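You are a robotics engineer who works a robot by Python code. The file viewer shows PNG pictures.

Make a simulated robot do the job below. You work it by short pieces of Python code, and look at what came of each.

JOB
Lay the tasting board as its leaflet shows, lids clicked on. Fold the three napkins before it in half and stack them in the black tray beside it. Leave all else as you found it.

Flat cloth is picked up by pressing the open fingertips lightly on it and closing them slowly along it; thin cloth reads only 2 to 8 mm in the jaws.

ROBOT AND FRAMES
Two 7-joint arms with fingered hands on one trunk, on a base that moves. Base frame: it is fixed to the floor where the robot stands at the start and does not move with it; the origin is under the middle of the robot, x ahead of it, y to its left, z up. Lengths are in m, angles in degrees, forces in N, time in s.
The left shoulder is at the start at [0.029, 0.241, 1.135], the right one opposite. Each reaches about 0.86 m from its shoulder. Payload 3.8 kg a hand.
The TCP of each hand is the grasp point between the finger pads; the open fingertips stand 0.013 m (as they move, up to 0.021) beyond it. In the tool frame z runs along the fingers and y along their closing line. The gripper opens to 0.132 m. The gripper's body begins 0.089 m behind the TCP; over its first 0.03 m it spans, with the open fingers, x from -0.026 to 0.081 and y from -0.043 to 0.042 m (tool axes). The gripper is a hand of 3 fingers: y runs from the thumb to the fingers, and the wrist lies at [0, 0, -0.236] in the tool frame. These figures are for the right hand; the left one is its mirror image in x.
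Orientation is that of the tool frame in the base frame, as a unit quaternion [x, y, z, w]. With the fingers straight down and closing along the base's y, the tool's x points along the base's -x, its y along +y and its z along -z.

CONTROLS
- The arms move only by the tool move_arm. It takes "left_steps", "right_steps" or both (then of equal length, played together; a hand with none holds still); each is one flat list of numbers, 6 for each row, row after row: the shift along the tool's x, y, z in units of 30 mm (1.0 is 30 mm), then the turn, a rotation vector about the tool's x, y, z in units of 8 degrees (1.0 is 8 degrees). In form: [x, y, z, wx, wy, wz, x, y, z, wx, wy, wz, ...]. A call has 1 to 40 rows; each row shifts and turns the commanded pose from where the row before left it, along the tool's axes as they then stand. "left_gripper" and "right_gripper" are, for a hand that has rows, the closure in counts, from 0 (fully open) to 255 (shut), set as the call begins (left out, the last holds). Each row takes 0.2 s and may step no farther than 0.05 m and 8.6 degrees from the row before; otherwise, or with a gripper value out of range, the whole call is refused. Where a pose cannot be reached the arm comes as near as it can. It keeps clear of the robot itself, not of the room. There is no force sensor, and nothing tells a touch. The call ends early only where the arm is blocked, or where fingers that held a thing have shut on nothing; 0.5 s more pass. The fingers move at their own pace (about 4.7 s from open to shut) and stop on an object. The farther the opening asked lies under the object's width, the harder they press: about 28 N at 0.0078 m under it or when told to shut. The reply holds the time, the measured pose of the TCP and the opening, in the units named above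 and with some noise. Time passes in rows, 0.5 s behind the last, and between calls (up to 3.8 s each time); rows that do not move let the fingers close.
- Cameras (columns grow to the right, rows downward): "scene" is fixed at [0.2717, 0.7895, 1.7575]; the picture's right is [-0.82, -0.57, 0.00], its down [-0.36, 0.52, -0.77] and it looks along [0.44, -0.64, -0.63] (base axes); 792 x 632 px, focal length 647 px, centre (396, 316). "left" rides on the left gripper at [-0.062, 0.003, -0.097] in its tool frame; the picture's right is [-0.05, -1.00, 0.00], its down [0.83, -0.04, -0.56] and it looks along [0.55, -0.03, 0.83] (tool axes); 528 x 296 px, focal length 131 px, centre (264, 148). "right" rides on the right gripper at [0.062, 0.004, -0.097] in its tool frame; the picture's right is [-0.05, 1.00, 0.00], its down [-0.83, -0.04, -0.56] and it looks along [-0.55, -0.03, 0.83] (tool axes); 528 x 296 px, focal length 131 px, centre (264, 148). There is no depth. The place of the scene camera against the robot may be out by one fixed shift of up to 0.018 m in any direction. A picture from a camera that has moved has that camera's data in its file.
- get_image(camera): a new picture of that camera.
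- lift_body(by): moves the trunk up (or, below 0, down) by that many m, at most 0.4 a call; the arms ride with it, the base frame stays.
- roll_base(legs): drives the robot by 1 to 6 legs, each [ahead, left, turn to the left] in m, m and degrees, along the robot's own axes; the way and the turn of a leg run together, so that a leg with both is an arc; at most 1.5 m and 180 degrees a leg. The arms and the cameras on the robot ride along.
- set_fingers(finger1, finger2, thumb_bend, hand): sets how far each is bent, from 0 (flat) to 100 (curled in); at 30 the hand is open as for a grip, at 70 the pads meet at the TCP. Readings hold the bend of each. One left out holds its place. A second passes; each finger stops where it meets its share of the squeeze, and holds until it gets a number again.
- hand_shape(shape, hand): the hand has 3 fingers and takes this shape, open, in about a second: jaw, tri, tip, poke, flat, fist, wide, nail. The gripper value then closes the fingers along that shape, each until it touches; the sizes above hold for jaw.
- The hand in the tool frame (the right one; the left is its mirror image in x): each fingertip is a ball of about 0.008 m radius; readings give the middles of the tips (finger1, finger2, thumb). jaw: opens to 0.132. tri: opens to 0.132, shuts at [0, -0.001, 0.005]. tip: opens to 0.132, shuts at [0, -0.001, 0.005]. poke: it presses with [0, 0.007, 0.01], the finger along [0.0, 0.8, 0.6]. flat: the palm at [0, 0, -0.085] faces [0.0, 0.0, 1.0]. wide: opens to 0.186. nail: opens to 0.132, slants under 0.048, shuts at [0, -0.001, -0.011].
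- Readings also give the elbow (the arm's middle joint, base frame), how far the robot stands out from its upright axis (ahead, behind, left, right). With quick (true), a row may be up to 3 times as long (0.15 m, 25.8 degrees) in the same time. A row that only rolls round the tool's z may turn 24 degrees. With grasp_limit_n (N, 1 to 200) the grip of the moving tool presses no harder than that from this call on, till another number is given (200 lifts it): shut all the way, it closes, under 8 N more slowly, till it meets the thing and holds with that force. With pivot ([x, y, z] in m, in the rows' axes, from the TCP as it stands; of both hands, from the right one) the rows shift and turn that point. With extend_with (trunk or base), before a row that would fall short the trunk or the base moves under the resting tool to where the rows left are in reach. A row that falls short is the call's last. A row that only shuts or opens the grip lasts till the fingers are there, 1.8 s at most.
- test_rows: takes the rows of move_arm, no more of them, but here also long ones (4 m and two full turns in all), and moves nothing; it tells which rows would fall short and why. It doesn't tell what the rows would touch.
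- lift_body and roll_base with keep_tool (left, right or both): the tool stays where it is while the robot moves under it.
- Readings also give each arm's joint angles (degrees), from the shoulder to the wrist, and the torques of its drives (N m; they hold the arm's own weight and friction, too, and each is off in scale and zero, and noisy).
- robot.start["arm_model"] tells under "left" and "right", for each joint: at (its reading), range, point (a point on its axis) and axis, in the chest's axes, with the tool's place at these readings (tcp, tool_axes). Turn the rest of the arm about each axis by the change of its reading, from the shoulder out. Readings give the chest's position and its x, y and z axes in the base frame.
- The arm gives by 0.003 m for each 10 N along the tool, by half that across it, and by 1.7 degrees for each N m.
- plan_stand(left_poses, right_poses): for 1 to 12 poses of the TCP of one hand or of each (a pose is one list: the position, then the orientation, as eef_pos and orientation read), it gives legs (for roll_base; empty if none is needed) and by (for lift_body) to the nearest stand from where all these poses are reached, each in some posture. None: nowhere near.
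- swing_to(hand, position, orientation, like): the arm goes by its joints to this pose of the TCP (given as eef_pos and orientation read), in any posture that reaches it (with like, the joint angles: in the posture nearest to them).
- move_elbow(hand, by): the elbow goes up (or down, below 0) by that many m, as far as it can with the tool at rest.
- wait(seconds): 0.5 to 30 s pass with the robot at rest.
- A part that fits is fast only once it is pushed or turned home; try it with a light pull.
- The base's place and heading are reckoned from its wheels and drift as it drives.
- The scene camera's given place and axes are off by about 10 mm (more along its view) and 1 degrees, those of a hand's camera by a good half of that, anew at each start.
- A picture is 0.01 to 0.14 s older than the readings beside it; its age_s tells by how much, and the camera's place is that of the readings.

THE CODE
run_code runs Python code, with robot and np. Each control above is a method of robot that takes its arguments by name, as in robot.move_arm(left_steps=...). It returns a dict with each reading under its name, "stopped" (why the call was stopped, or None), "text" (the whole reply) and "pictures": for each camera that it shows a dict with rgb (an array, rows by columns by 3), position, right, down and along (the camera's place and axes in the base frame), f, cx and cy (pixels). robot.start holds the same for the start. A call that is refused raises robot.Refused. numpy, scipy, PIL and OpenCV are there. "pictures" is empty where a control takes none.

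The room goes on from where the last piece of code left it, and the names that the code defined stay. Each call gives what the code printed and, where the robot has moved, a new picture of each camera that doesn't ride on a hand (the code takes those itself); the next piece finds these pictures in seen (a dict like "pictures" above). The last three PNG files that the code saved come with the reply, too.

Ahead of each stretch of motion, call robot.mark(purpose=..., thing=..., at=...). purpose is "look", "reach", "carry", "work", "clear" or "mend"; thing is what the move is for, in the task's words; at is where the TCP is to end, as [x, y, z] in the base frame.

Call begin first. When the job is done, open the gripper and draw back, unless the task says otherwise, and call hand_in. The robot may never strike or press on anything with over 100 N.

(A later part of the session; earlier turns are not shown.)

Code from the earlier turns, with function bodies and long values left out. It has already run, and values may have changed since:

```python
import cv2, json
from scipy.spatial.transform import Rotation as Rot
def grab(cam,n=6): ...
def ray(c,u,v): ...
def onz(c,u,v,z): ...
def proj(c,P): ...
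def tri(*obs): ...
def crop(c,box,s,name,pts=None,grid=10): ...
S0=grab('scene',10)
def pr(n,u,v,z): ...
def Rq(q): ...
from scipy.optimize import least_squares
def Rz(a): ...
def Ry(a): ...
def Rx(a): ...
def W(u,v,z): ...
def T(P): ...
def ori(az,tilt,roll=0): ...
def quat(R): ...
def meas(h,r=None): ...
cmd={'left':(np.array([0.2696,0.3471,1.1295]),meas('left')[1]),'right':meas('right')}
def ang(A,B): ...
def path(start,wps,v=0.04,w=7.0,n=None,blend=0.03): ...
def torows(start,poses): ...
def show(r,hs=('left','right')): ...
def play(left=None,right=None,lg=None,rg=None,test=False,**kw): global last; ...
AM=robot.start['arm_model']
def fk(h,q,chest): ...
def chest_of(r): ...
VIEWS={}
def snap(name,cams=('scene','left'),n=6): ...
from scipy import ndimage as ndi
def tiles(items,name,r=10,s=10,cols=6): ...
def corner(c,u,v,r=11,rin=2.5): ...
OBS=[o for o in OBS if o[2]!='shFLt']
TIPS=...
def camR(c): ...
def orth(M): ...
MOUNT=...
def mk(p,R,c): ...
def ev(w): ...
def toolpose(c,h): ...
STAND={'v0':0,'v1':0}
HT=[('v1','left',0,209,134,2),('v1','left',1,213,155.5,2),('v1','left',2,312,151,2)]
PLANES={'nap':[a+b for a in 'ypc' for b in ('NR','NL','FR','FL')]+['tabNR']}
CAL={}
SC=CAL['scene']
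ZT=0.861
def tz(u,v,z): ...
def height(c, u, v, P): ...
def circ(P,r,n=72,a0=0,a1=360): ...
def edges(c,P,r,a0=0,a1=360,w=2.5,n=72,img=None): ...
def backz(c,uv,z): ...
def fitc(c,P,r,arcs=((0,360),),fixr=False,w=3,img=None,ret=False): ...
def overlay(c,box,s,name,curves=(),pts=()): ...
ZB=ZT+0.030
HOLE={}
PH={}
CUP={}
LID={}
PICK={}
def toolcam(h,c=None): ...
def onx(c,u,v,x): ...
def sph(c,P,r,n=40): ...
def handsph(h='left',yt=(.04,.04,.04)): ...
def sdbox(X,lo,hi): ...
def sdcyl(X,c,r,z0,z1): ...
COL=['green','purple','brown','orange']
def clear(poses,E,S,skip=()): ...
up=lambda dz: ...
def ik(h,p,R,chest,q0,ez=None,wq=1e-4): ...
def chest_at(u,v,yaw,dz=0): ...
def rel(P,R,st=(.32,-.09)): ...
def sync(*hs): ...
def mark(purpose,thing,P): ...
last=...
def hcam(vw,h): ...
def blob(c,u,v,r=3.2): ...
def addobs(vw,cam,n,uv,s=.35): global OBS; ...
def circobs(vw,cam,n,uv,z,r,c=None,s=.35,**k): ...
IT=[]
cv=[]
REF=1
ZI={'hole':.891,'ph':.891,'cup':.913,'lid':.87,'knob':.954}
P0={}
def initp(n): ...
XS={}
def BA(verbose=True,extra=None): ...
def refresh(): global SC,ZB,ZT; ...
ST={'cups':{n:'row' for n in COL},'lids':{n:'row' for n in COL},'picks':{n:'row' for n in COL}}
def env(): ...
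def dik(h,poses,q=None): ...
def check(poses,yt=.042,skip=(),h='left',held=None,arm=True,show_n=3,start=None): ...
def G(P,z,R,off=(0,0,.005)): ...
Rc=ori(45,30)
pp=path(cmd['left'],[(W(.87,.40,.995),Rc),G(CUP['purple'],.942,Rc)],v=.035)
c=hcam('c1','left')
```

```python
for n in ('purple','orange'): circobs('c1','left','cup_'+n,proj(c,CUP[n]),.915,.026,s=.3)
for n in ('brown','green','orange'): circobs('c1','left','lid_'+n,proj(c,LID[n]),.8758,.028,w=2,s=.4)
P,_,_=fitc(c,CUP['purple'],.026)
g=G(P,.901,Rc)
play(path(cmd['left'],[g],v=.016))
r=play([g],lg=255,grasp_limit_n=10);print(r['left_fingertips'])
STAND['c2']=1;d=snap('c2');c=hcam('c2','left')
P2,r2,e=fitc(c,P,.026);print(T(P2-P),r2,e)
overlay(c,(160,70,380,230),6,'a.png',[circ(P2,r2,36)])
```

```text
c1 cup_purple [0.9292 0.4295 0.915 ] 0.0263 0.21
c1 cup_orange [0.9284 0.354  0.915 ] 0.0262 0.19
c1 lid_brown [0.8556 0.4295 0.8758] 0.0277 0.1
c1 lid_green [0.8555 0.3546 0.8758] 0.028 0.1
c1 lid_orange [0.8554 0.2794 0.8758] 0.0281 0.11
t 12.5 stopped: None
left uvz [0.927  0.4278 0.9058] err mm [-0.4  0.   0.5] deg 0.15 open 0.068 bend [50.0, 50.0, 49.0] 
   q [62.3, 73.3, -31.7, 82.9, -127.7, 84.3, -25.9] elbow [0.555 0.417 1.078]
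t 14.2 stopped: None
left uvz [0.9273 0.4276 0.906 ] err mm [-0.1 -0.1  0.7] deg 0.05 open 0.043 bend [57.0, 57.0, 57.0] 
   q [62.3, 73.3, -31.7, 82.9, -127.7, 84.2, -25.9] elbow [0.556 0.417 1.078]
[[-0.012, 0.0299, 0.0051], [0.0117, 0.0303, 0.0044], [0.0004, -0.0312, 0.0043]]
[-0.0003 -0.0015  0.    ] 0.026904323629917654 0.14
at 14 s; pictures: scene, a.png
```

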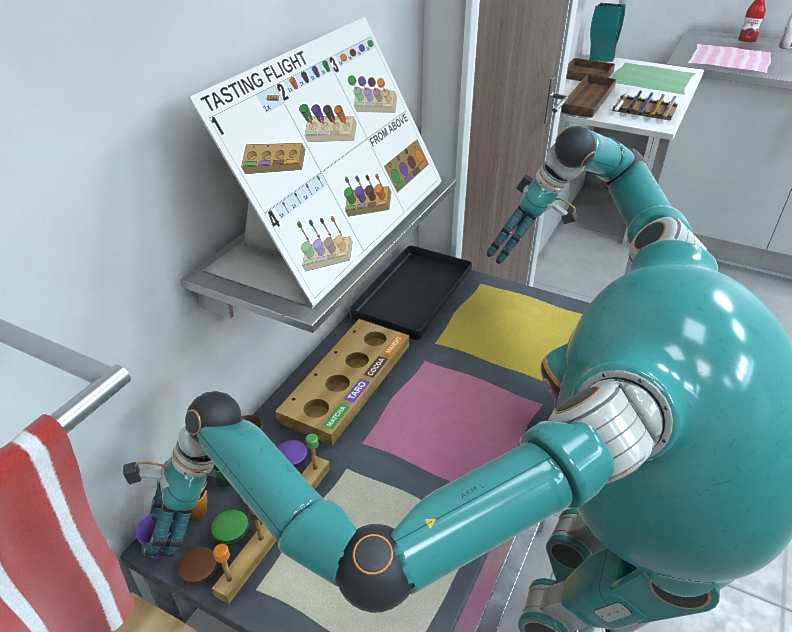

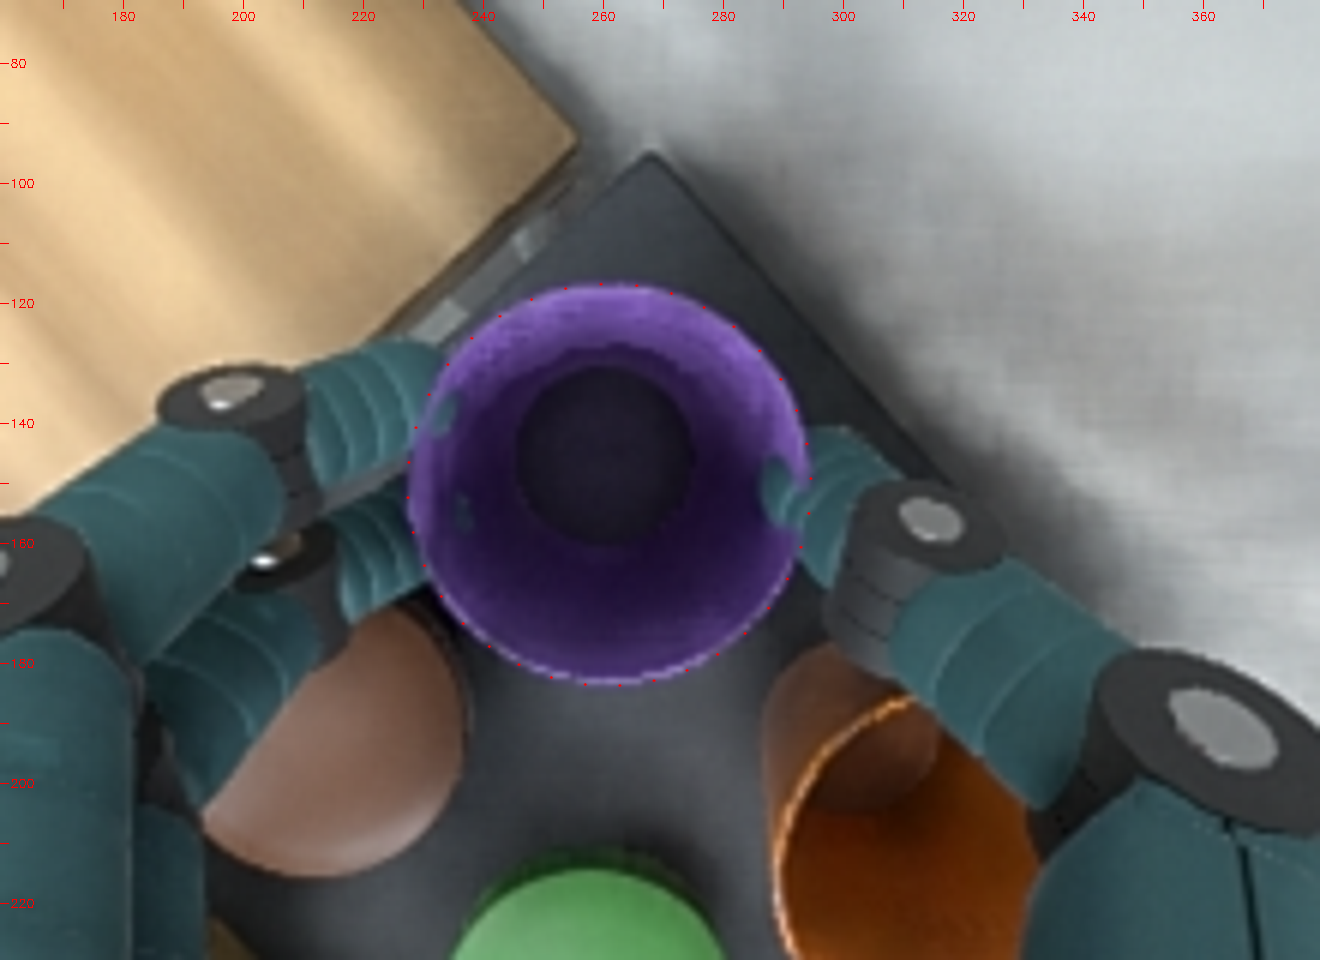

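```python
def heldcup(R):
    dn=R.T@np.array([0,0,-1.]);g=np.array([0,0,.005]);o=[]
    e1=np.cross(dn,[0,1,0]);e1/=np.linalg.norm(e1);e2=np.cross(dn,e1)
    for dz,r in ((-.012,.024),(.005,.0215),(.02,.019),(.037,.0165)):
        for a in np.linspace(0,6.283,12,endpoint=False): o.append(np.r_[g+dn*dz+r*(np.cos(a)*e1+np.sin(a)*e2),.002])
    return np.array(o)
HC=heldcup(Rc)
def Gt(u,v,z,az,tilt=30): return G(W(u,v,0),z,ori(az,tilt))
ST['cups']['purple']='hand'
t=T(HOLE['purple']);s=T(cmd['left'][0]+cmd['left'][1]@[0,0,.005])
pp=path(cmd['left'],[Gt(s[0],s[1],.93,45),Gt(.865,.41,.948,35),Gt(.862,.2,.944,5),Gt(t[0],t[1],.939,-10)],v=.038)
if check(pp,yt=.031,held=HC,show_n=5)>3:
    mark('carry','purple cup',G(HOLE['purple'],.9145,ori(-10,30))[0])
    r=play(pp);print(r['left_fingertips'])
    STAND['c3']=1;d=snap('c3');c=hcam('c3','left')
    overlay(c,(120,30,420,270),4.5,'a.png',[circ(HOLE[n],.0235,36) for n in COL]+[circ(PH[n],.003,8) for n in COL])
```

```text
pred q [  78.   51.  -43.  117. -126.   96.  -30.] elbow [0.65  0.312 1.051]
  clear 15 rows [(6, 'board', 15), (10, 'cuporange', 1), (12, 'knobbrown', 6), (13, 'shelf', 8), (14, 'knoborange', 4)]
t 17.7 stopped: None
left uvz [0.8598 0.0249 0.9443] err mm [-0.8 -0.2  1. ] deg 0.33 open 0.0428 bend [57.0, 57.0, 57.0] 
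   q [78.4, 50.8, -42.9, 117.0, -125.7, 96.3, -30.1] elbow [0.65  0.313 1.051]
[[-0.012, 0.0299, 0.0051], [0.0117, 0.0303, 0.0044], [-0.0003, -0.0298, 0.0042]]
at 18 s; pictures: scene, a.png
```

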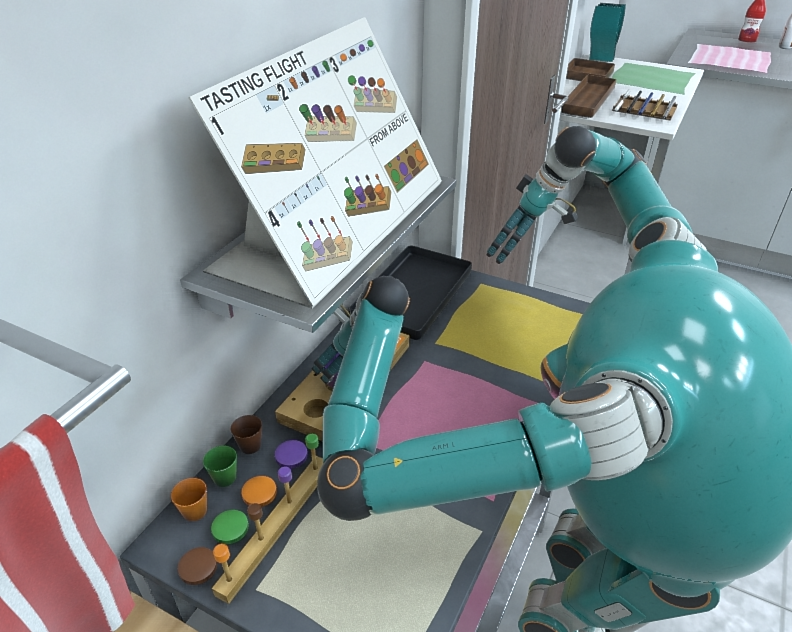

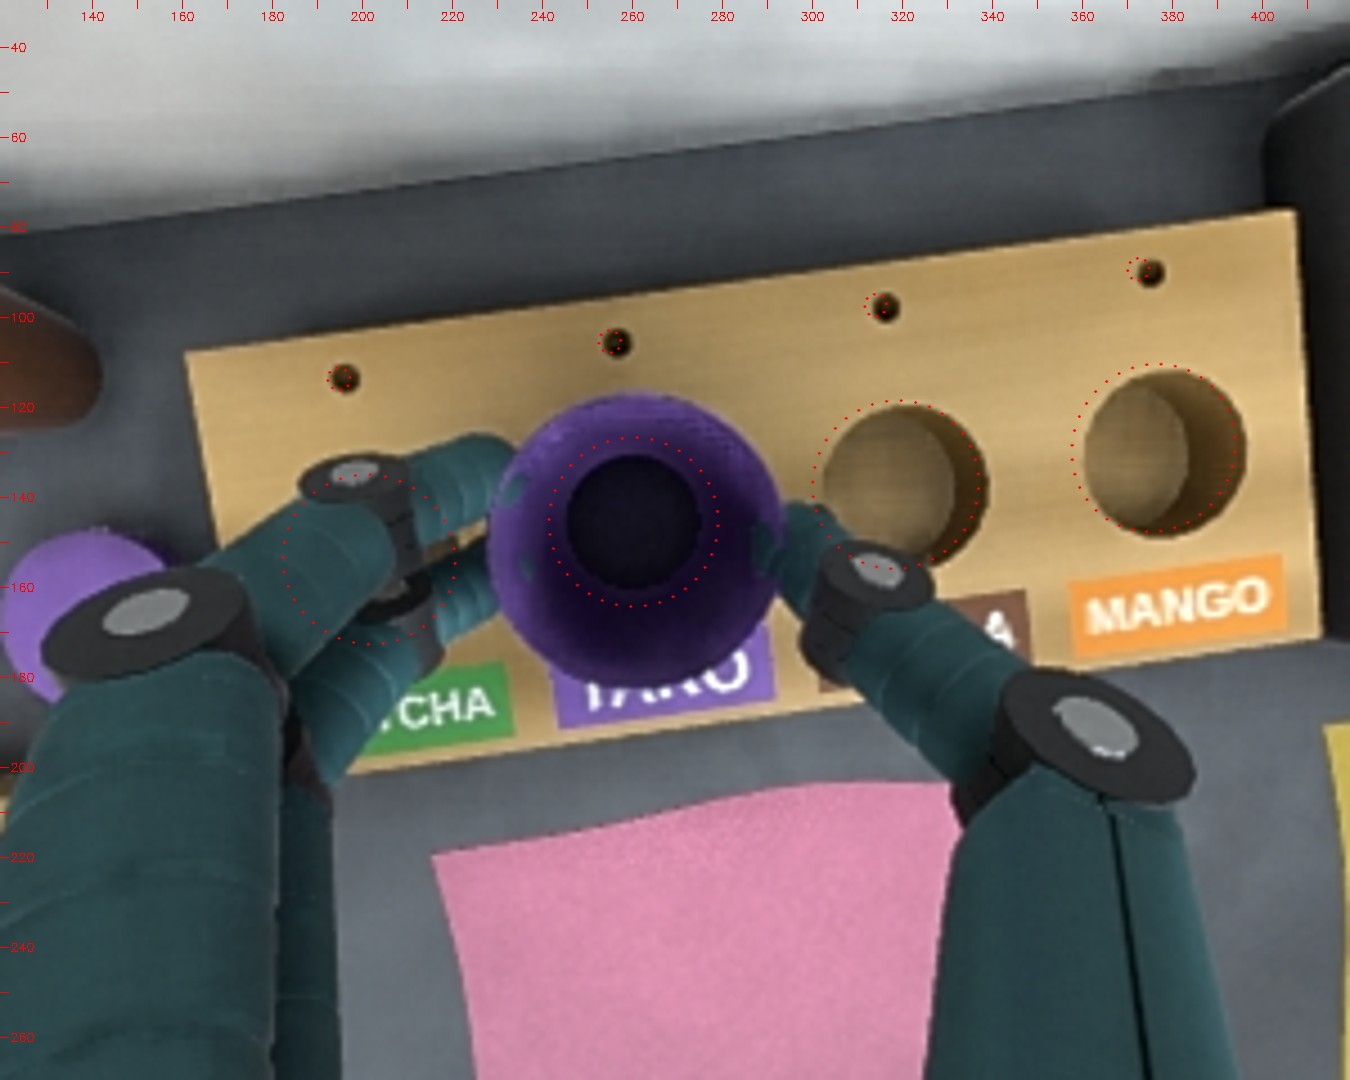

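```python
def inimg(c,uv,m=8): return m<uv[0]<c['rgb'].shape[1]-m and m<uv[1]<c['rgb'].shape[0]-m
def boardfix(vw,phs,wells=(),h='left',rec=True):
    c=hcam(vw,h);X=[];Y=[];sh=np.zeros(2)
    for n in phs:
        uv0=proj(c,PH[n]);rp=c['f']*.004/((PH[n]-c['position'])@c['along'])
        g=ndi.gaussian_filter(c['rgb'].astype(float).mean(2),1.2);x0,y0=np.round(uv0).astype(int);k=6
        a=g[y0-k:y0+k+1,x0-k:x0+k+1];j=np.unravel_index(a.argmin(),a.shape)
        uv=blob(c,x0-k+j[1],y0-k+j[0],rp+1.5);X.append(PH[n]);Y.append(uv);sh=uv-uv0
        if rec: addobs(vw,h,'ph_'+n,uv,.25)
    for n in wells:
        P,rr,e=fitc(c,onz(c,*(proj(c,HOLE[n])+sh),ZB),.0235);X.append(HOLE[n]);Y.append(proj(c,P))
        if rec: addobs(vw,h,'hole_'+n,Y[-1],.25)
    X=np.array(X);Y=np.array(Y);m=X.mean(0)
    tf=lambda x,X:(X-m)@Rz(x[3]).T+m+x[:3]/1000
    s=least_squares(lambda x:np.r_[(proj(c,tf(x,X))-Y).ravel()/.2,x[:3]/3,x[3]/.4],np.zeros(4))
    print('board shift mm',T(s.x[:3]).round(2),'yaw %.2f'%s.x[3],'res px',(s.fun[:-4]*.2).round(1))
    return lambda P:tf(s.x,np.array(P))
def heldcupfit(vw):
    c=hcam(vw,'left');p,R=toolpose(VIEWS[vw]['left'],'left');g=p+R@[0,0,.005]
    A,ra,e1=fitc(c,g+up(.014),.0265);B,rb,e2=fitc(c,onz(c,*proj(c,g-up(.037)),g[2]-.037),.0172)
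    print('rim',(T(A-g)*1000).round(1),round(ra,4),e1,'bottom',(T(B-g)*1000).round(1),round(rb,4),e2);return A,ra,B,rb
F=boardfix('c3',COL,['orange','brown'])
A,ra,B,rb=heldcupfit('c3')
overlay(c,(180,80,350,200),8,'a.png',[circ(A,ra,36),circ(B,rb,24),circ(F(HOLE['purple']),.0235,36)])
print(T(F(HOLE['purple'])-B),T(F(HOLE['purple'])-A))
```

```text
board shift mm [-1.71 -2.3   1.33] yaw -0.39 res px [-0.1  0.1  0.1 -0.1  0.  -0.  -0.1 -0.   0.  -0.  -0.   0.1]
rim [-1.  -0.7 14. ] 0.0263 0.17 bottom [  1.   -0.2 -37. ] 0.0177 0.09
[-0.0016 -0.002  -0.0076] [ 0.0004 -0.0015 -0.0586]
at 18 s; pictures: a.png
```

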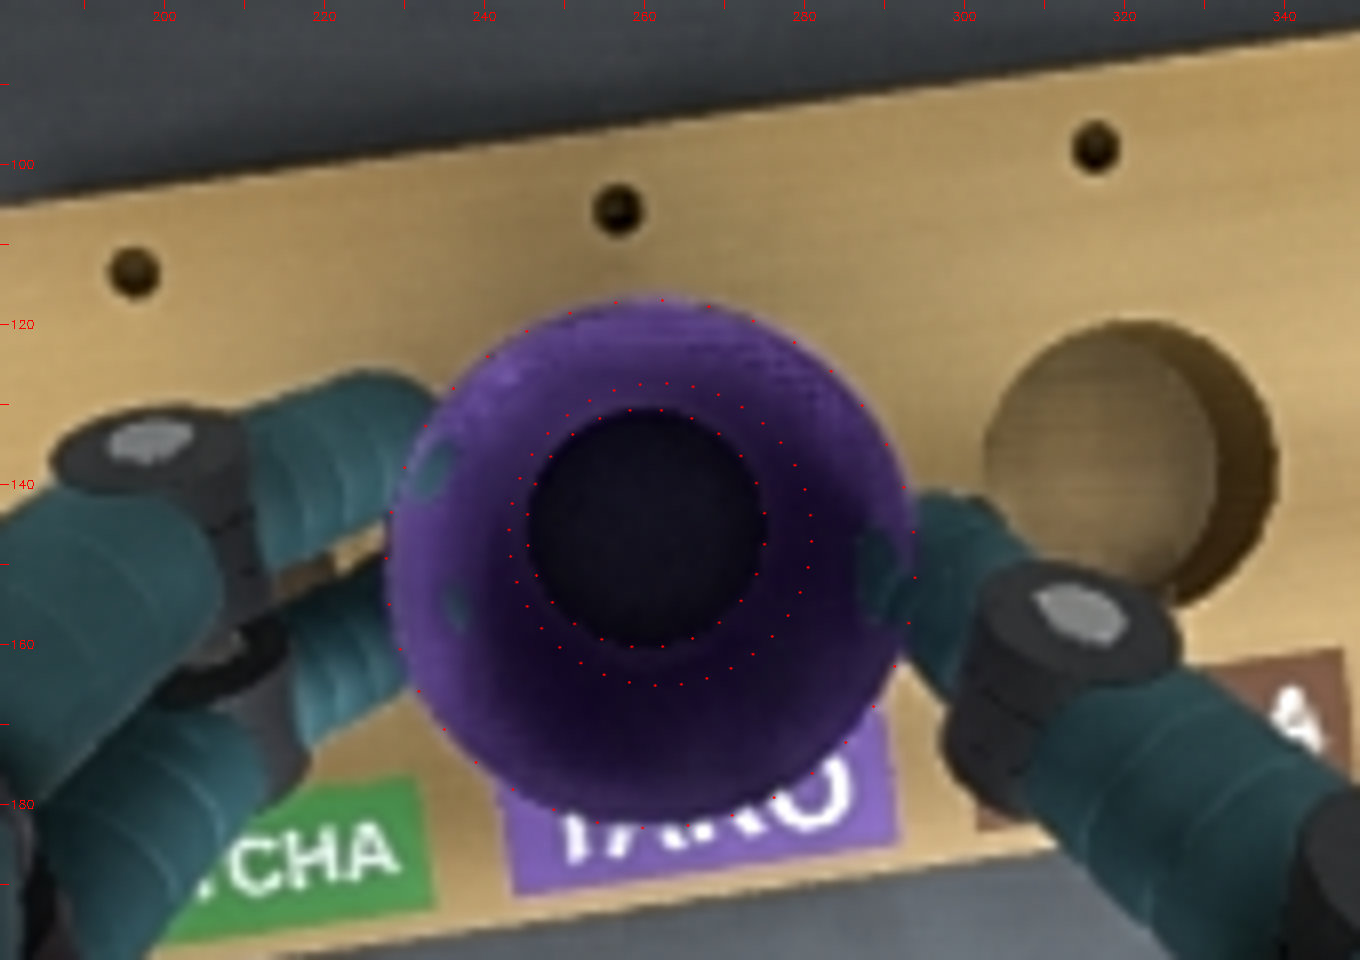

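```python
Ho=F(HOLE['orange'])
for dz in (.016,.018,.02): print(dz,T(fitc(c,Ho-up(dz),.0235,arcs=((-150,-30),),fixr=True,w=2)[0]-Ho))
def gpos(h='left'): return cmd[h][0]+cmd[h][1]@[0,0,.005]
def placecup(n,F,A,B,az,depth=.018):
    Hn=F(HOLE[n]);p,R=toolpose(VIEWS[LV]['left'],'left');g=p+R@[0,0,.005]
    ax=(A-B)/np.linalg.norm(A-B);w=np.cross(ax,[0,0,1]);Cr=Rot.from_rotvec(w*.8).as_matrix()
    b=g+Cr@(B-g);dxy=(Hn-b)*[1,1,0];dz=(Hn[2]-depth-.001)-(A[2]-.0525)
    R2=Cr@cmd['left'][1];g0=gpos()
    print('correct',T(dxy)*1000,'down',dz,'tilt fix',np.degrees(np.linalg.norm(w)))
    return path(cmd['left'],[G(g0+dxy,g0[2]-.008,R2),G(g0+dxy,g0[2]+dz,R2)],n=4)
LV='c3'
pp=placecup('purple',F,A,B,-10);check(pp,yt=.031)
r=play(pp);print(r['left_joint torques'])
mark('clear','purple cup',pp[-1][0]+up(.03))
r=play([pp[-1]],lg=126)
ST['cups']['purple']='in';STAND['c4']=1;d=snap('c4');c=hcam('c4','left');F=boardfix('c4',['green','brown','orange'],['orange'])
P,rr,e=fitc(c,F(HOLE['purple'])+up(.0345),.0263);print(T(P-F(HOLE['purple'])),rr,e)
overlay(c,(140,50,400,230),5,'a.png',[circ(P,rr,36)])
```

```text
0.016 [ 0.0001  0.0017 -0.016 ]
0.018 [-0.     -0.0003 -0.018 ]
0.02 [-0.0001 -0.0022 -0.02  ]
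correct [-0.4531 -1.6974  0.    ] down -0.025062770284085323 tilt fix 2.2773596773235485
  pred q [  76.   50.  -44.  115. -127.   94.  -30.] elbow [0.646 0.312 1.038]
  clear 4 rows [(5, 'board', 4), (20, 'shelf', 1), (91, 'wall', 3)]
t 18.8 stopped: None
left uvz [0.8598 0.0237 0.9204] err mm [-0.5  0.3  2.1] deg 0.33 open 0.043 bend [57.0, 57.0, 57.0] 
   q [76.3, 50.2, -44.0, 115.6, -126.4, 94.2, -30.5] elbow [0.646 0.312 1.04 ]
[10.94, 5.28, 4.13, 0.51, 0.0, -0.4, -0.12]
t 20.0 stopped: None
left uvz [0.8595 0.0236 0.9187] err mm [-0.9  0.2  0.4] deg 0.29 open 0.0658 bend [50.0, 50.0, 50.0] 
   q [76.2, 50.1, -44.1, 115.6, -126.5, 94.1, -30.5] elbow [0.646 0.312 1.039]
board shift mm [-1.75 -2.46  1.36] yaw -0.35 res px [-0.   0.   0.1  0.   0.   0.  -0.  -0.1]
[-0.0011  0.0005  0.0345] 0.02647048288301623 0.21
at 20 s; pictures: scene, a.png
```

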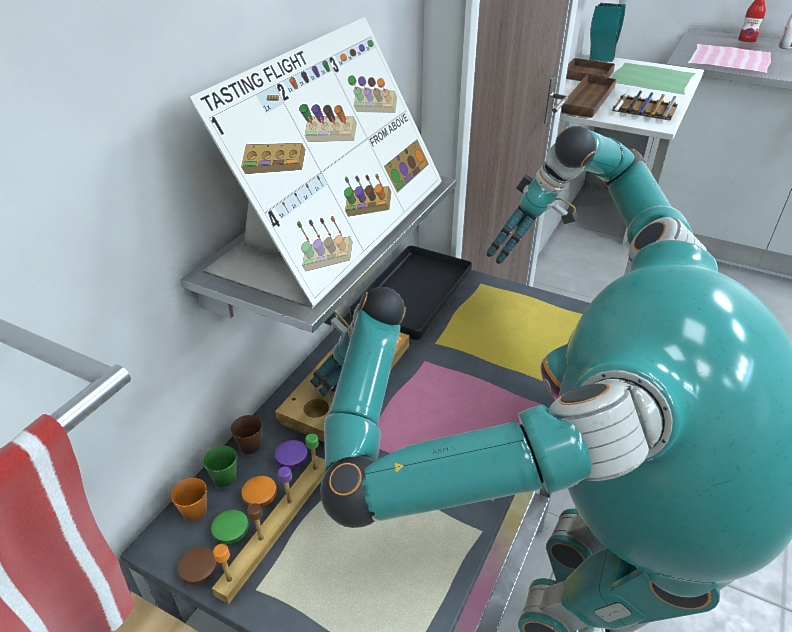

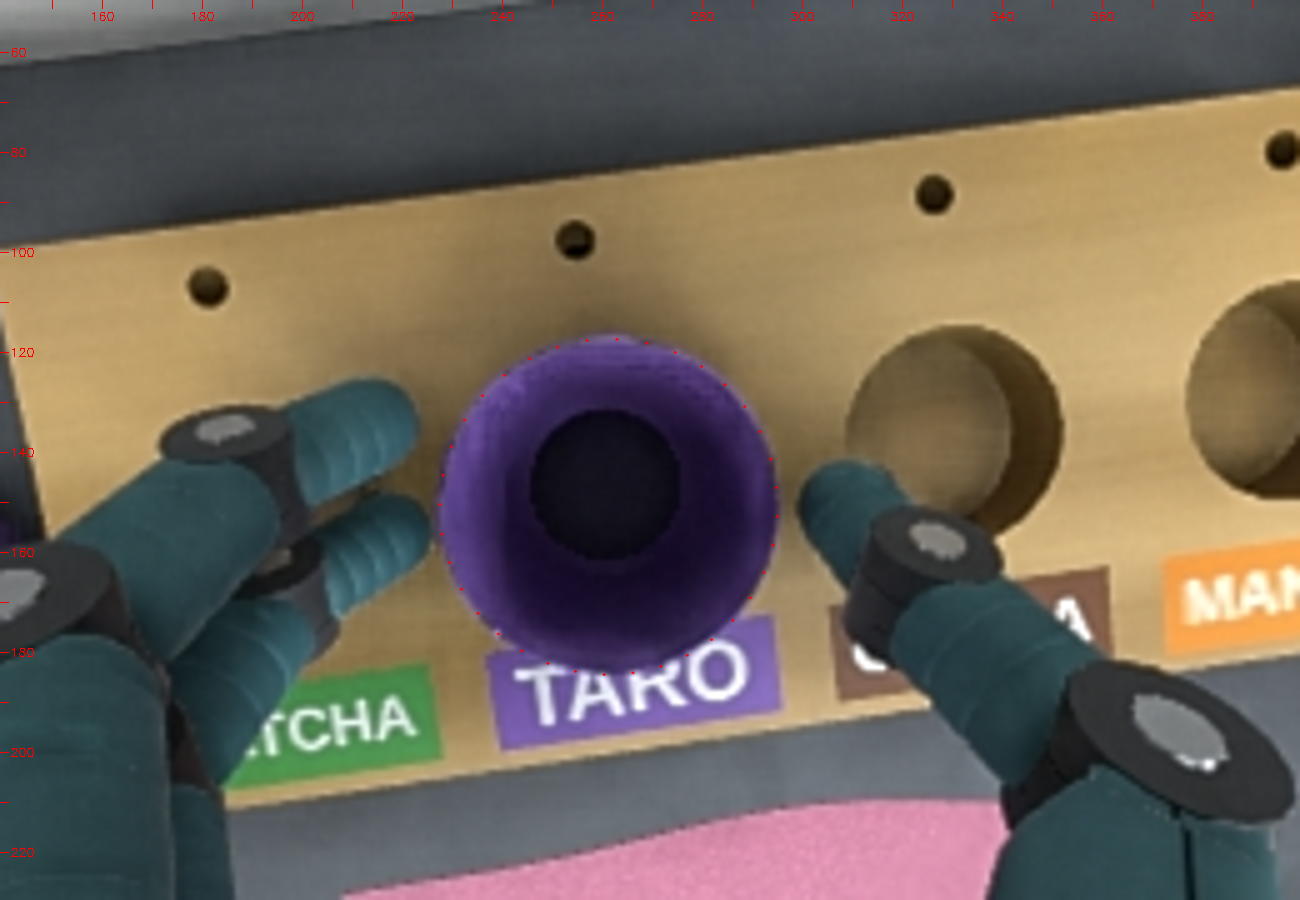

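```python
BA();refresh()
for n in COL: print(n,T(CUP[n]),T(LID[n]),T(PICK[n]),T(HOLE[n]),T(PH[n]))
S=handsph(yt=(.041,)*3)
for n in ('orange','green','brown'):
    E=env()
    print(n,[(az,clear([G(CUP[n],.901,ori(az,30))],E,S,['cup'+n]+(['cuporange'] if n=='green' else []))[0]) for az in (-45,-35,-25,-15,0,30,38,45)])
```

```text
scene [-8.12  2.64 -1.43  1.09  0.46  0.51] +- [3.57 2.96 3.4  0.13 0.18 0.15]
left [-2.79 -2.82  3.39  0.36  0.08  0.06] +- [1.12 0.91 1.43 0.14 0.14 0.19]
right [ 4.41  5.49  0.7  -0.16  0.47  0.21] +- [1.67 2.27 1.95 0.22 0.2  0.19]
('v', 'c1', 'left') [-0.27  0.58  0.   -0.01  0.02  0.08] +- [1.11 1.12 1.06 0.18 0.2  0.17]
('v', 'c3', 'left') [ 0.26  0.54 -0.57  0.01  0.01  0.11] +- [0.92 0.94 0.87 0.17 0.19 0.14]
('v', 'c4', 'left') [ 0.25  0.65 -0.61  0.02 -0.    0.06] +- [0.93 0.94 0.86 0.17 0.19 0.14]
('v', 'v0', 'left') [ 1.56 -0.87  0.54  0.01 -0.   -0.03] +- [1.37 1.38 1.47 0.2  0.2  0.2 ]
('v', 'v0', 'right') [-1.37  1.01 -1.39 -0.35 -0.06  0.2 ] +- [1.09 1.21 1.25 0.19 0.17 0.16]
('v', 'v1', 'left') [-0.26 -2.94 -0.48  0.07  0.14 -0.56] +- [1.01 1.3  0.92 0.13 0.15 0.17]
('v', 'v1', 'right') [ 0.27  0.75  0.85  0.26 -0.04  0.11] +- [1.27 1.29 1.25 0.18 0.17 0.16]
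('v', 'v2', 'left') [-0.18  1.35  0.95  0.07 -0.08  0.14] +- [1.08 1.28 1.06 0.14 0.14 0.16]
('v', 'v3', 'left') [ 0.73 -0.86  0.94  0.05 -0.08 -0.05] +- [0.97 0.98 0.84 0.14 0.14 0.13]
('v', 'v3', 'right') [-0.82 -0.99 -0.25  0.13  0.07 -0.12] +- [1.34 1.36 1.23 0.17 0.2  0.17]
('s', 0) [-3.71 -1.01 -0.23] +- [1.85 1.72 0.18]
('z', 'nap') [864.23] +- [1.87]
('z', 'board') [895.08] +- [1.83]
('z', 'cups') [916.37] +- [2.03]
('z', 'lids') [876.73] +- [1.95]
('z', 'knobs') [959.33] +- [1.85]
rms 0.3329397646327719
tips [-0.2 -0.3 -0.5 -0.4  0.5  1.   0.3  0.4 -0.1  0.   0.5  0.  -0.3 -0.1]
green [0.9285 0.2806 0.9164] [0.8555 0.3554 0.8767] [0.7939 0.2053 0.9593] [0.8619 0.097  0.8951] [0.9119 0.0968 0.895 ]
purple [0.9287 0.4302 0.9162] [0.8539 0.1915 0.8767] [0.7939 0.2807 0.9594] [0.862  0.0233 0.8951] [0.9119 0.023  0.8951]
brown [0.9337 0.205  0.9164] [0.8555 0.4302 0.8767] [0.7931 0.3543 0.9593] [ 0.8622 -0.0508  0.8951] [ 0.9119 -0.0509  0.8951]
orange [0.9282 0.3556 0.9165] [0.8556 0.2805 0.8768] [0.7935 0.4294 0.9593] [ 0.8621 -0.1246  0.8952] [ 0.9119 -0.1248  0.8951]
orange [(-45, (7, 'wall')), (-35, (11, 'wall')), (-25, (7, 'cupgreen')), (-15, (2, 'cupgreen')), (0, (-6, 'cupgreen')), (30, (-3, 'cupgreen')), (38, (1, 'cupgreen')), (45, (6, 'cupgreen'))]
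green [(-45, (7, 'wall')), (-35, (11, 'wall')), (-25, (10, 'cupbrown')), (-15, (5, 'cupbrown')), (0, (-4, 'cupbrown')), (30, (-4, 'cupbrown')), (38, (-1, 'cupbrown')), (45, (4, 'cupbrown'))]
brown [(-45, (-2, 'cupgreen')), (-35, (-9, 'cupgreen')), (-25, (-10, 'cupgreen')), (-15, (-10, 'cupgreen')), (0, (-6, 'cupgreen')), (30, (1, 'cupgreen')), (38, (4, 'cupgreen')), (45, (8, 'cupgreen'))]
at 20 s; pictures: none, as the robot has not moved
```

```python
def cupgrab(n,Rc,vw):
    global LV
    STAND[vw]=1;snap(vw,('left',));c=hcam(vw,'left')
    P,rr,e=fitc(c,CUP[n],.0262);print('cup off mm',(T(P-CUP[n])*1000).round(1),round(rr,4),e)
    if np.linalg.norm(P-CUP[n])>.005 or e>.5: overlay(c,(140,50,400,230),5,'a.png',[circ(P,rr,36)]);return False
    addobs(vw,'left','cup_'+n,proj(c,P),.3)
    g=G(P,CUP[n][2]-.0145,Rc)
    play(path(cmd['left'],[g],v=.016))
    r=play([g],lg=255,grasp_limit_n=10);print(r['left_fingertips']);ST['cups'][n]='hand'
    return .036<r['left_opening']<.052
Rc=ori(45,30);s=T(gpos());t=T(CUP['brown'])
pp=path(cmd['left'],[Gt(s[0],s[1],.949,-10),Gt(.885,.13,.948,25),Gt(t[0],t[1],.942,45)],v=.035)
m=check(pp,yt=.041,show_n=5)
ST['cups']['brown']='hand';h=T(HOLE['brown']);g=G(CUP['brown'],.902,Rc)
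p2=path(g,[Gt(t[0],t[1],.942,45),Gt(.86,.14,.948,40),Gt(.795,.06,.952,35),Gt(.795,-.03,.95,40),Gt(h[0],h[1],.941,48)],v=.035)
m2=check(p2,yt=.031,held=HC,show_n=5,start=g);ST['cups']['brown']='row'
if m>2:
    mark('reach','brown cup',g[0]);play(pp);print(cupgrab('brown',Rc,'c5'))
    d=snap('tmp',('left',));crop(d['left'],(120,30,420,270),4,'a.png')
```

```text
pred q [  80.   54.  -41.   94. -134.  108.   -4.] elbow [0.647 0.324 1.067]
  clear 11 rows [(7, 'cuppurple', 1), (8, 'shelf', 4), (9, 'wall', 11), (11, 'board', 1), (18, 'cupbrown', 11)]
  pred q [  93.   21.  -51.   87. -137.  125.   23.] elbow [0.699 0.132 1.059]
  clear 14 rows [(7, 'board', 14), (8, 'shelf', 6), (13, 'cupgreen', 1), (15, 'wall', 1), (20, 'cuppurple', 8)]
t 22.7 stopped: None
left uvz [0.932  0.2028 0.9467] err mm [ 0.  -0.5  0.4] deg 0.23 open 0.066 bend [50.0, 50.0, 50.0] 
   q [85.9, 58.6, -51.7, 94.2, -126.7, 102.8, 1.3] elbow [0.647 0.334 1.101]
cup off mm [ 0.8 -0.6  0. ] 0.0262 0.19
t 24.1 stopped: None
left uvz [0.9324 0.2027 0.9067] err mm [-0.4  0.1  0.5] deg 0.05 open 0.066 bend [50.0, 50.0, 50.0] 
   q [82.4, 57.6, -53.3, 93.9, -129.2, 99.0, 2.7] elbow [0.644 0.334 1.083]
t 25.8 stopped: None
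left uvz [0.9324 0.2027 0.9068] err mm [-0.4  0.1  0.6] deg 0.13 open 0.0435 bend [57.0, 57.0, 57.0] 
   q [82.4, 57.6, -53.3, 93.9, -129.2, 99.0, 2.7] elbow [0.644 0.334 1.083]
[[-0.0123, 0.0302, 0.0054], [0.0122, 0.0297, 0.0044], [0.0004, -0.031, 0.004]]
True
at 26 s; pictures: scene, a.png
```

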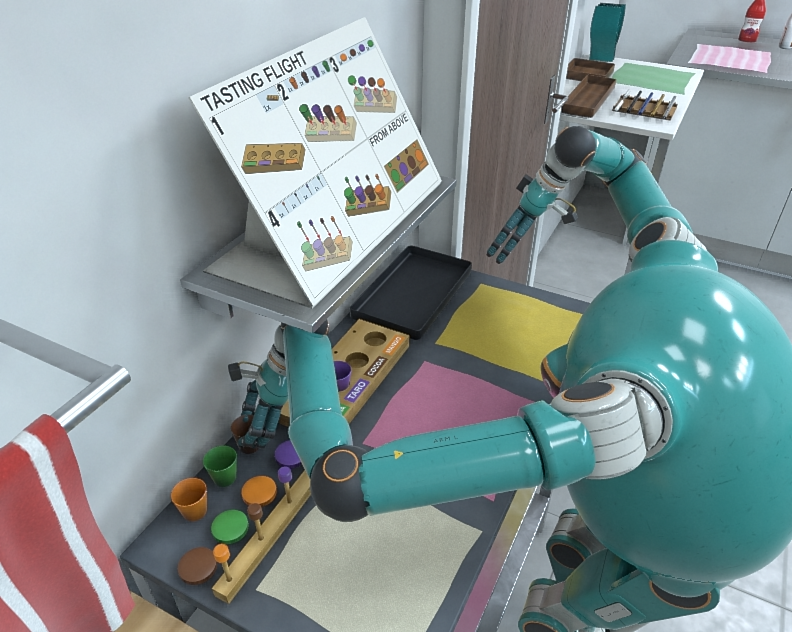

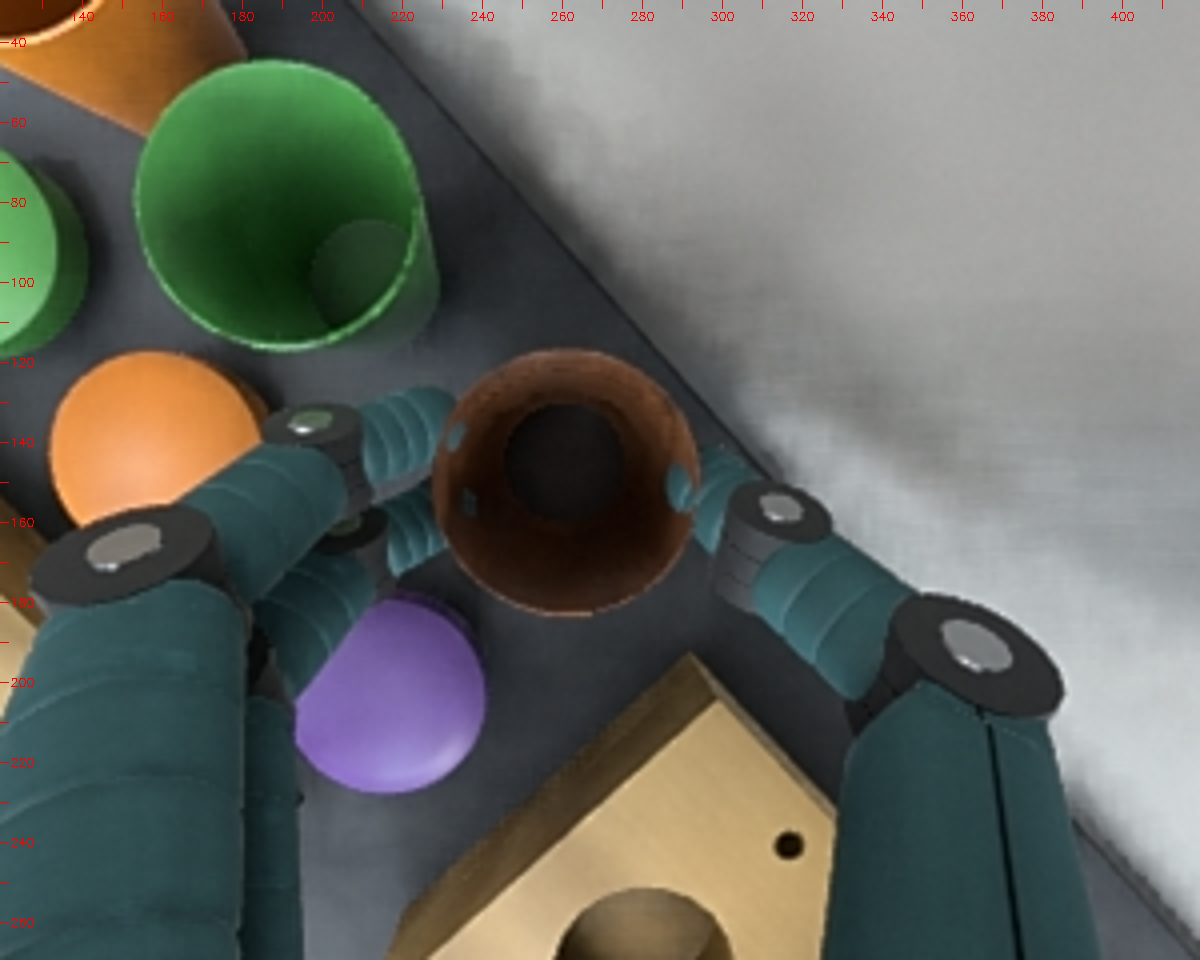

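```python
s=T(gpos());h=T(HOLE['brown'])
print([(az,clear([G(HOLE['brown'],z,ori(az,28)) for z in (.915,.93)],env(),handsph(yt=(.04,)*3),['board'])[0]) for az in (-70,-65,-60,-55,-50)])
pp=path(cmd['left'],[Gt(s[0],s[1],.942,45),Gt(.86,.135,.947,20),Gt(.795,.06,.954,-15),Gt(.795,-.025,.952,-45),Gt(h[0],h[1],.941,-60)],v=.036)
m=check(pp,yt=.031,held=HC,show_n=5);play(pp,test=True)
if m>3:
    mark('carry','brown cup',G(HOLE['brown'],.9145,ori(-60,30))[0])
    r=play(pp);print(r['left_fingertips'])
    LV='c6';STAND[LV]=1;d=snap(LV);c=hcam(LV,'left')
    overlay(c,(120,0,420,296),4,'a.png',[circ(HOLE[n],.0235,36) for n in COL]+[circ(PH[n],.003,8) for n in COL])
```

```text
[(-70, (16, 'cuppurple')), (-65, (12, 'cuppurple')), (-60, (7, 'cuppurple')), (-55, (3, 'cuppurple')), (-50, (-1, 'cuppurple'))]
  pred q [  86.   53.  -51.  104. -100.   73.  -83.] elbow [0.66  0.309 1.086]
  clear 18 rows [(7, 'board', 18), (7, 'cuppurple', 17), (10, 'shelf', 16), (13, 'cupgreen', 1), (14, 'wall', 1)]
18 rows: every row is in reach
left fingertips at the last pose, as now bent (base frame): [[0.892, 0.054, 0.947], [0.879, 0.07, 0.935], [0.836, 0.027, 0.942]]
t 29.9 stopped: None
left uvz [ 0.8606 -0.0482  0.9463] err mm [-0.3  0.4  1. ] deg 0.30 open 0.0435 bend [57.0, 57.0, 57.0] 
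   q [85.3, 52.9, -50.3, 104.3, -100.4, 73.4, -83.4] elbow [0.66  0.309 1.084]
[[-0.0123, 0.0302, 0.0054], [0.0122, 0.0297, 0.0044], [0.0004, -0.031, 0.004]]
at 30 s; pictures: scene, a.png
```

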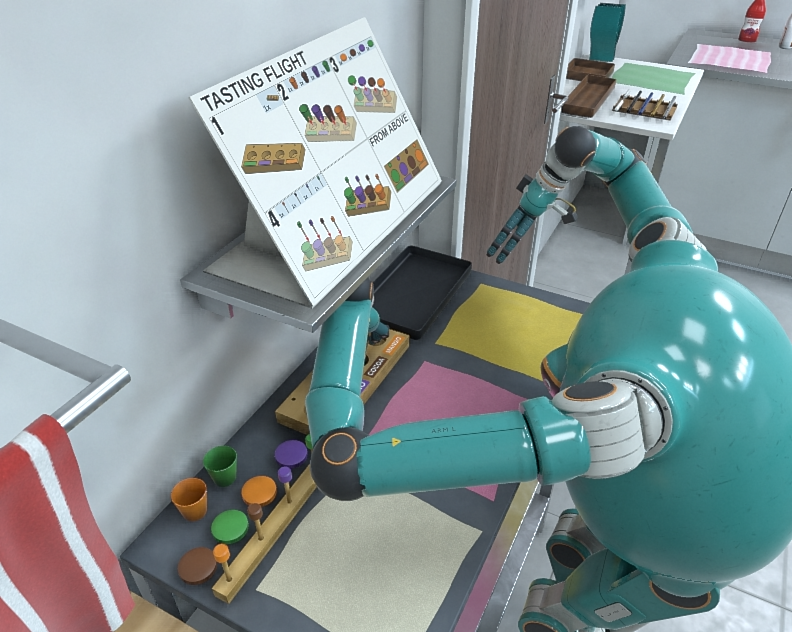

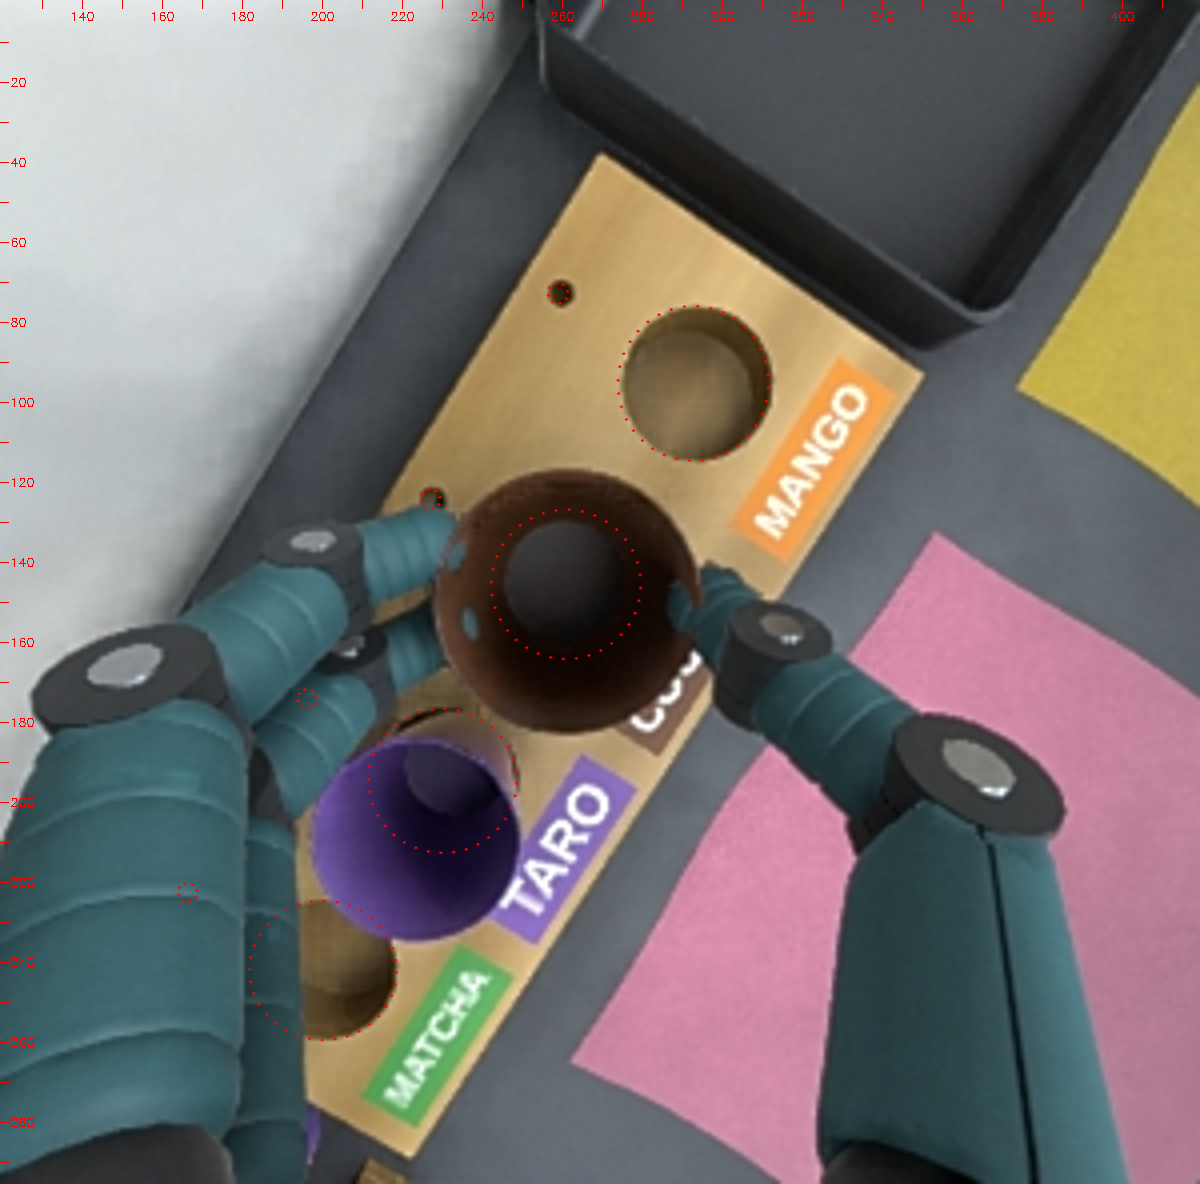

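```python
def cupdown(n,phs,wells):
    F=boardfix(LV,phs,wells);A,ra,B,rb=heldcupfit(LV)
    if np.linalg.norm((A-B)[:2])>.005: print('cup fit doubtful');return False
    pp=placecup(n,F,A,B,0)
    if check(pp,yt=.031)<2: return False
    play(pp);mark('clear',n+' cup',pp[-1][0]+up(.03));play([pp[-1]],lg=130);ST['cups'][n]='in'
    snap('tmp',('left',));c=hcam('tmp','left');P,rr,e=fitc(c,F(HOLE[n])+up(.0345),.0263);print('in well, off',(T(P-F(HOLE[n]))*1000).round(1),round(rr,4),e)
    overlay(c,(140,50,400,230),4,'a.png',[circ(P,rr,36)]);return True
if cupdown('brown',['orange'],['orange']):
    s=T(gpos());t=T(CUP['orange']);Rc=ori(-30,30)
    pp=path(cmd['left'],[Gt(s[0],s[1],.949,-60),Gt(.855,.05,.952,-35),Gt(.865,.2,.95,-15),Gt(.89,.34,.948,-28),Gt(t[0],t[1],.942,-30)],v=.04)
    if check(pp,yt=.04,show_n=5)>3:
        mark('reach','orange cup',G(CUP['orange'],.902,Rc)[0]);play(pp,lg=127);print(cupgrab('orange',Rc,'c7'))
        d=snap('tmp',('left',));crop(d['left'],(120,30,420,270),4,'b.png')
```

```text
board shift mm [-1.3  -0.34  0.5 ] yaw -0.04 res px [-0.  0. -0. -0.]
rim [-1.3  0.3 14. ] 0.0265 0.14 bottom [  0.5  -1.7 -37. ] 0.0178 0.13
correct [-1.0819 -0.7348  0.    ] down -0.026851130656195044 tilt fix 3.027167227197397
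  pred q [  85.   51.  -53.  102. -102.   74.  -84.] elbow [0.662 0.303 1.075]
  clear 4 rows [(5, 'board', 4), (5, 'cuppurple', 4), (17, 'shelf', 1)]
t 30.9 stopped: None
left uvz [ 0.8593 -0.0494  0.9199] err mm [-0.7  0.1  1.3] deg 0.20 open 0.0435 bend [57.0, 57.0, 57.0] 
   q [84.5, 51.1, -52.4, 102.5, -101.6, 73.8, -83.6] elbow [0.662 0.303 1.075]
t 32.1 stopped: None
left uvz [ 0.8593 -0.0495  0.9191] err mm [-0.7  0.   0.5] deg 0.20 open 0.064 bend [51.0, 51.0, 51.0] 
   q [84.5, 51.1, -52.5, 102.5, -101.6, 73.8, -83.6] elbow [0.662 0.303 1.075]
in well, off [-1.3  0.3 34.5] 0.0264 0.14
  pred q [  66.   85.  -39.   78.  -80.   66. -112.] elbow [0.526 0.438 1.131]
  clear 15 rows [(5, 'cupbrown', 1), (5, 'shelf', 6), (7, 'cuppurple', 3), (13, 'board', 1), (14, 'wall', 15)]
t 35.6 stopped: None
left uvz [0.9257 0.3569 0.9464] err mm [-0.4  0.   0.1] deg 0.24 open 0.0655 bend [50.0, 50.0, 50.0] 
   q [65.3, 84.8, -38.5, 78.2, -80.0, 66.1, -112.3] elbow [0.526 0.438 1.131]
cup off mm [-0.9 -1.6  0. ] 0.0268 0.1
t 37.0 stopped: None
left uvz [0.9254 0.3561 0.9068] err mm [0.2 0.9 0.5] deg 0.16 open 0.0655 bend [50.0, 50.0, 50.0] 
   q [61.6, 83.1, -39.3, 78.5, -81.2, 61.5, -112.8] elbow [0.525 0.438 1.115]
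t 38.7 stopped: None
left uvz [0.9253 0.3559 0.9069] err mm [0.2 0.7 0.6] deg 0.16 open 0.044 bend [56.0, 57.0, 57.0] 
   q [61.6, 83.1, -39.3, 78.5, -81.2, 61.5, -112.7] elbow [0.525 0.438 1.115]
[[-0.0126, 0.0306, 0.0048], [0.0119, 0.029, 0.0046], [-0.0003, -0.0308, 0.0034]]
True
at 39 s; pictures: scene, a.png, b.png
```

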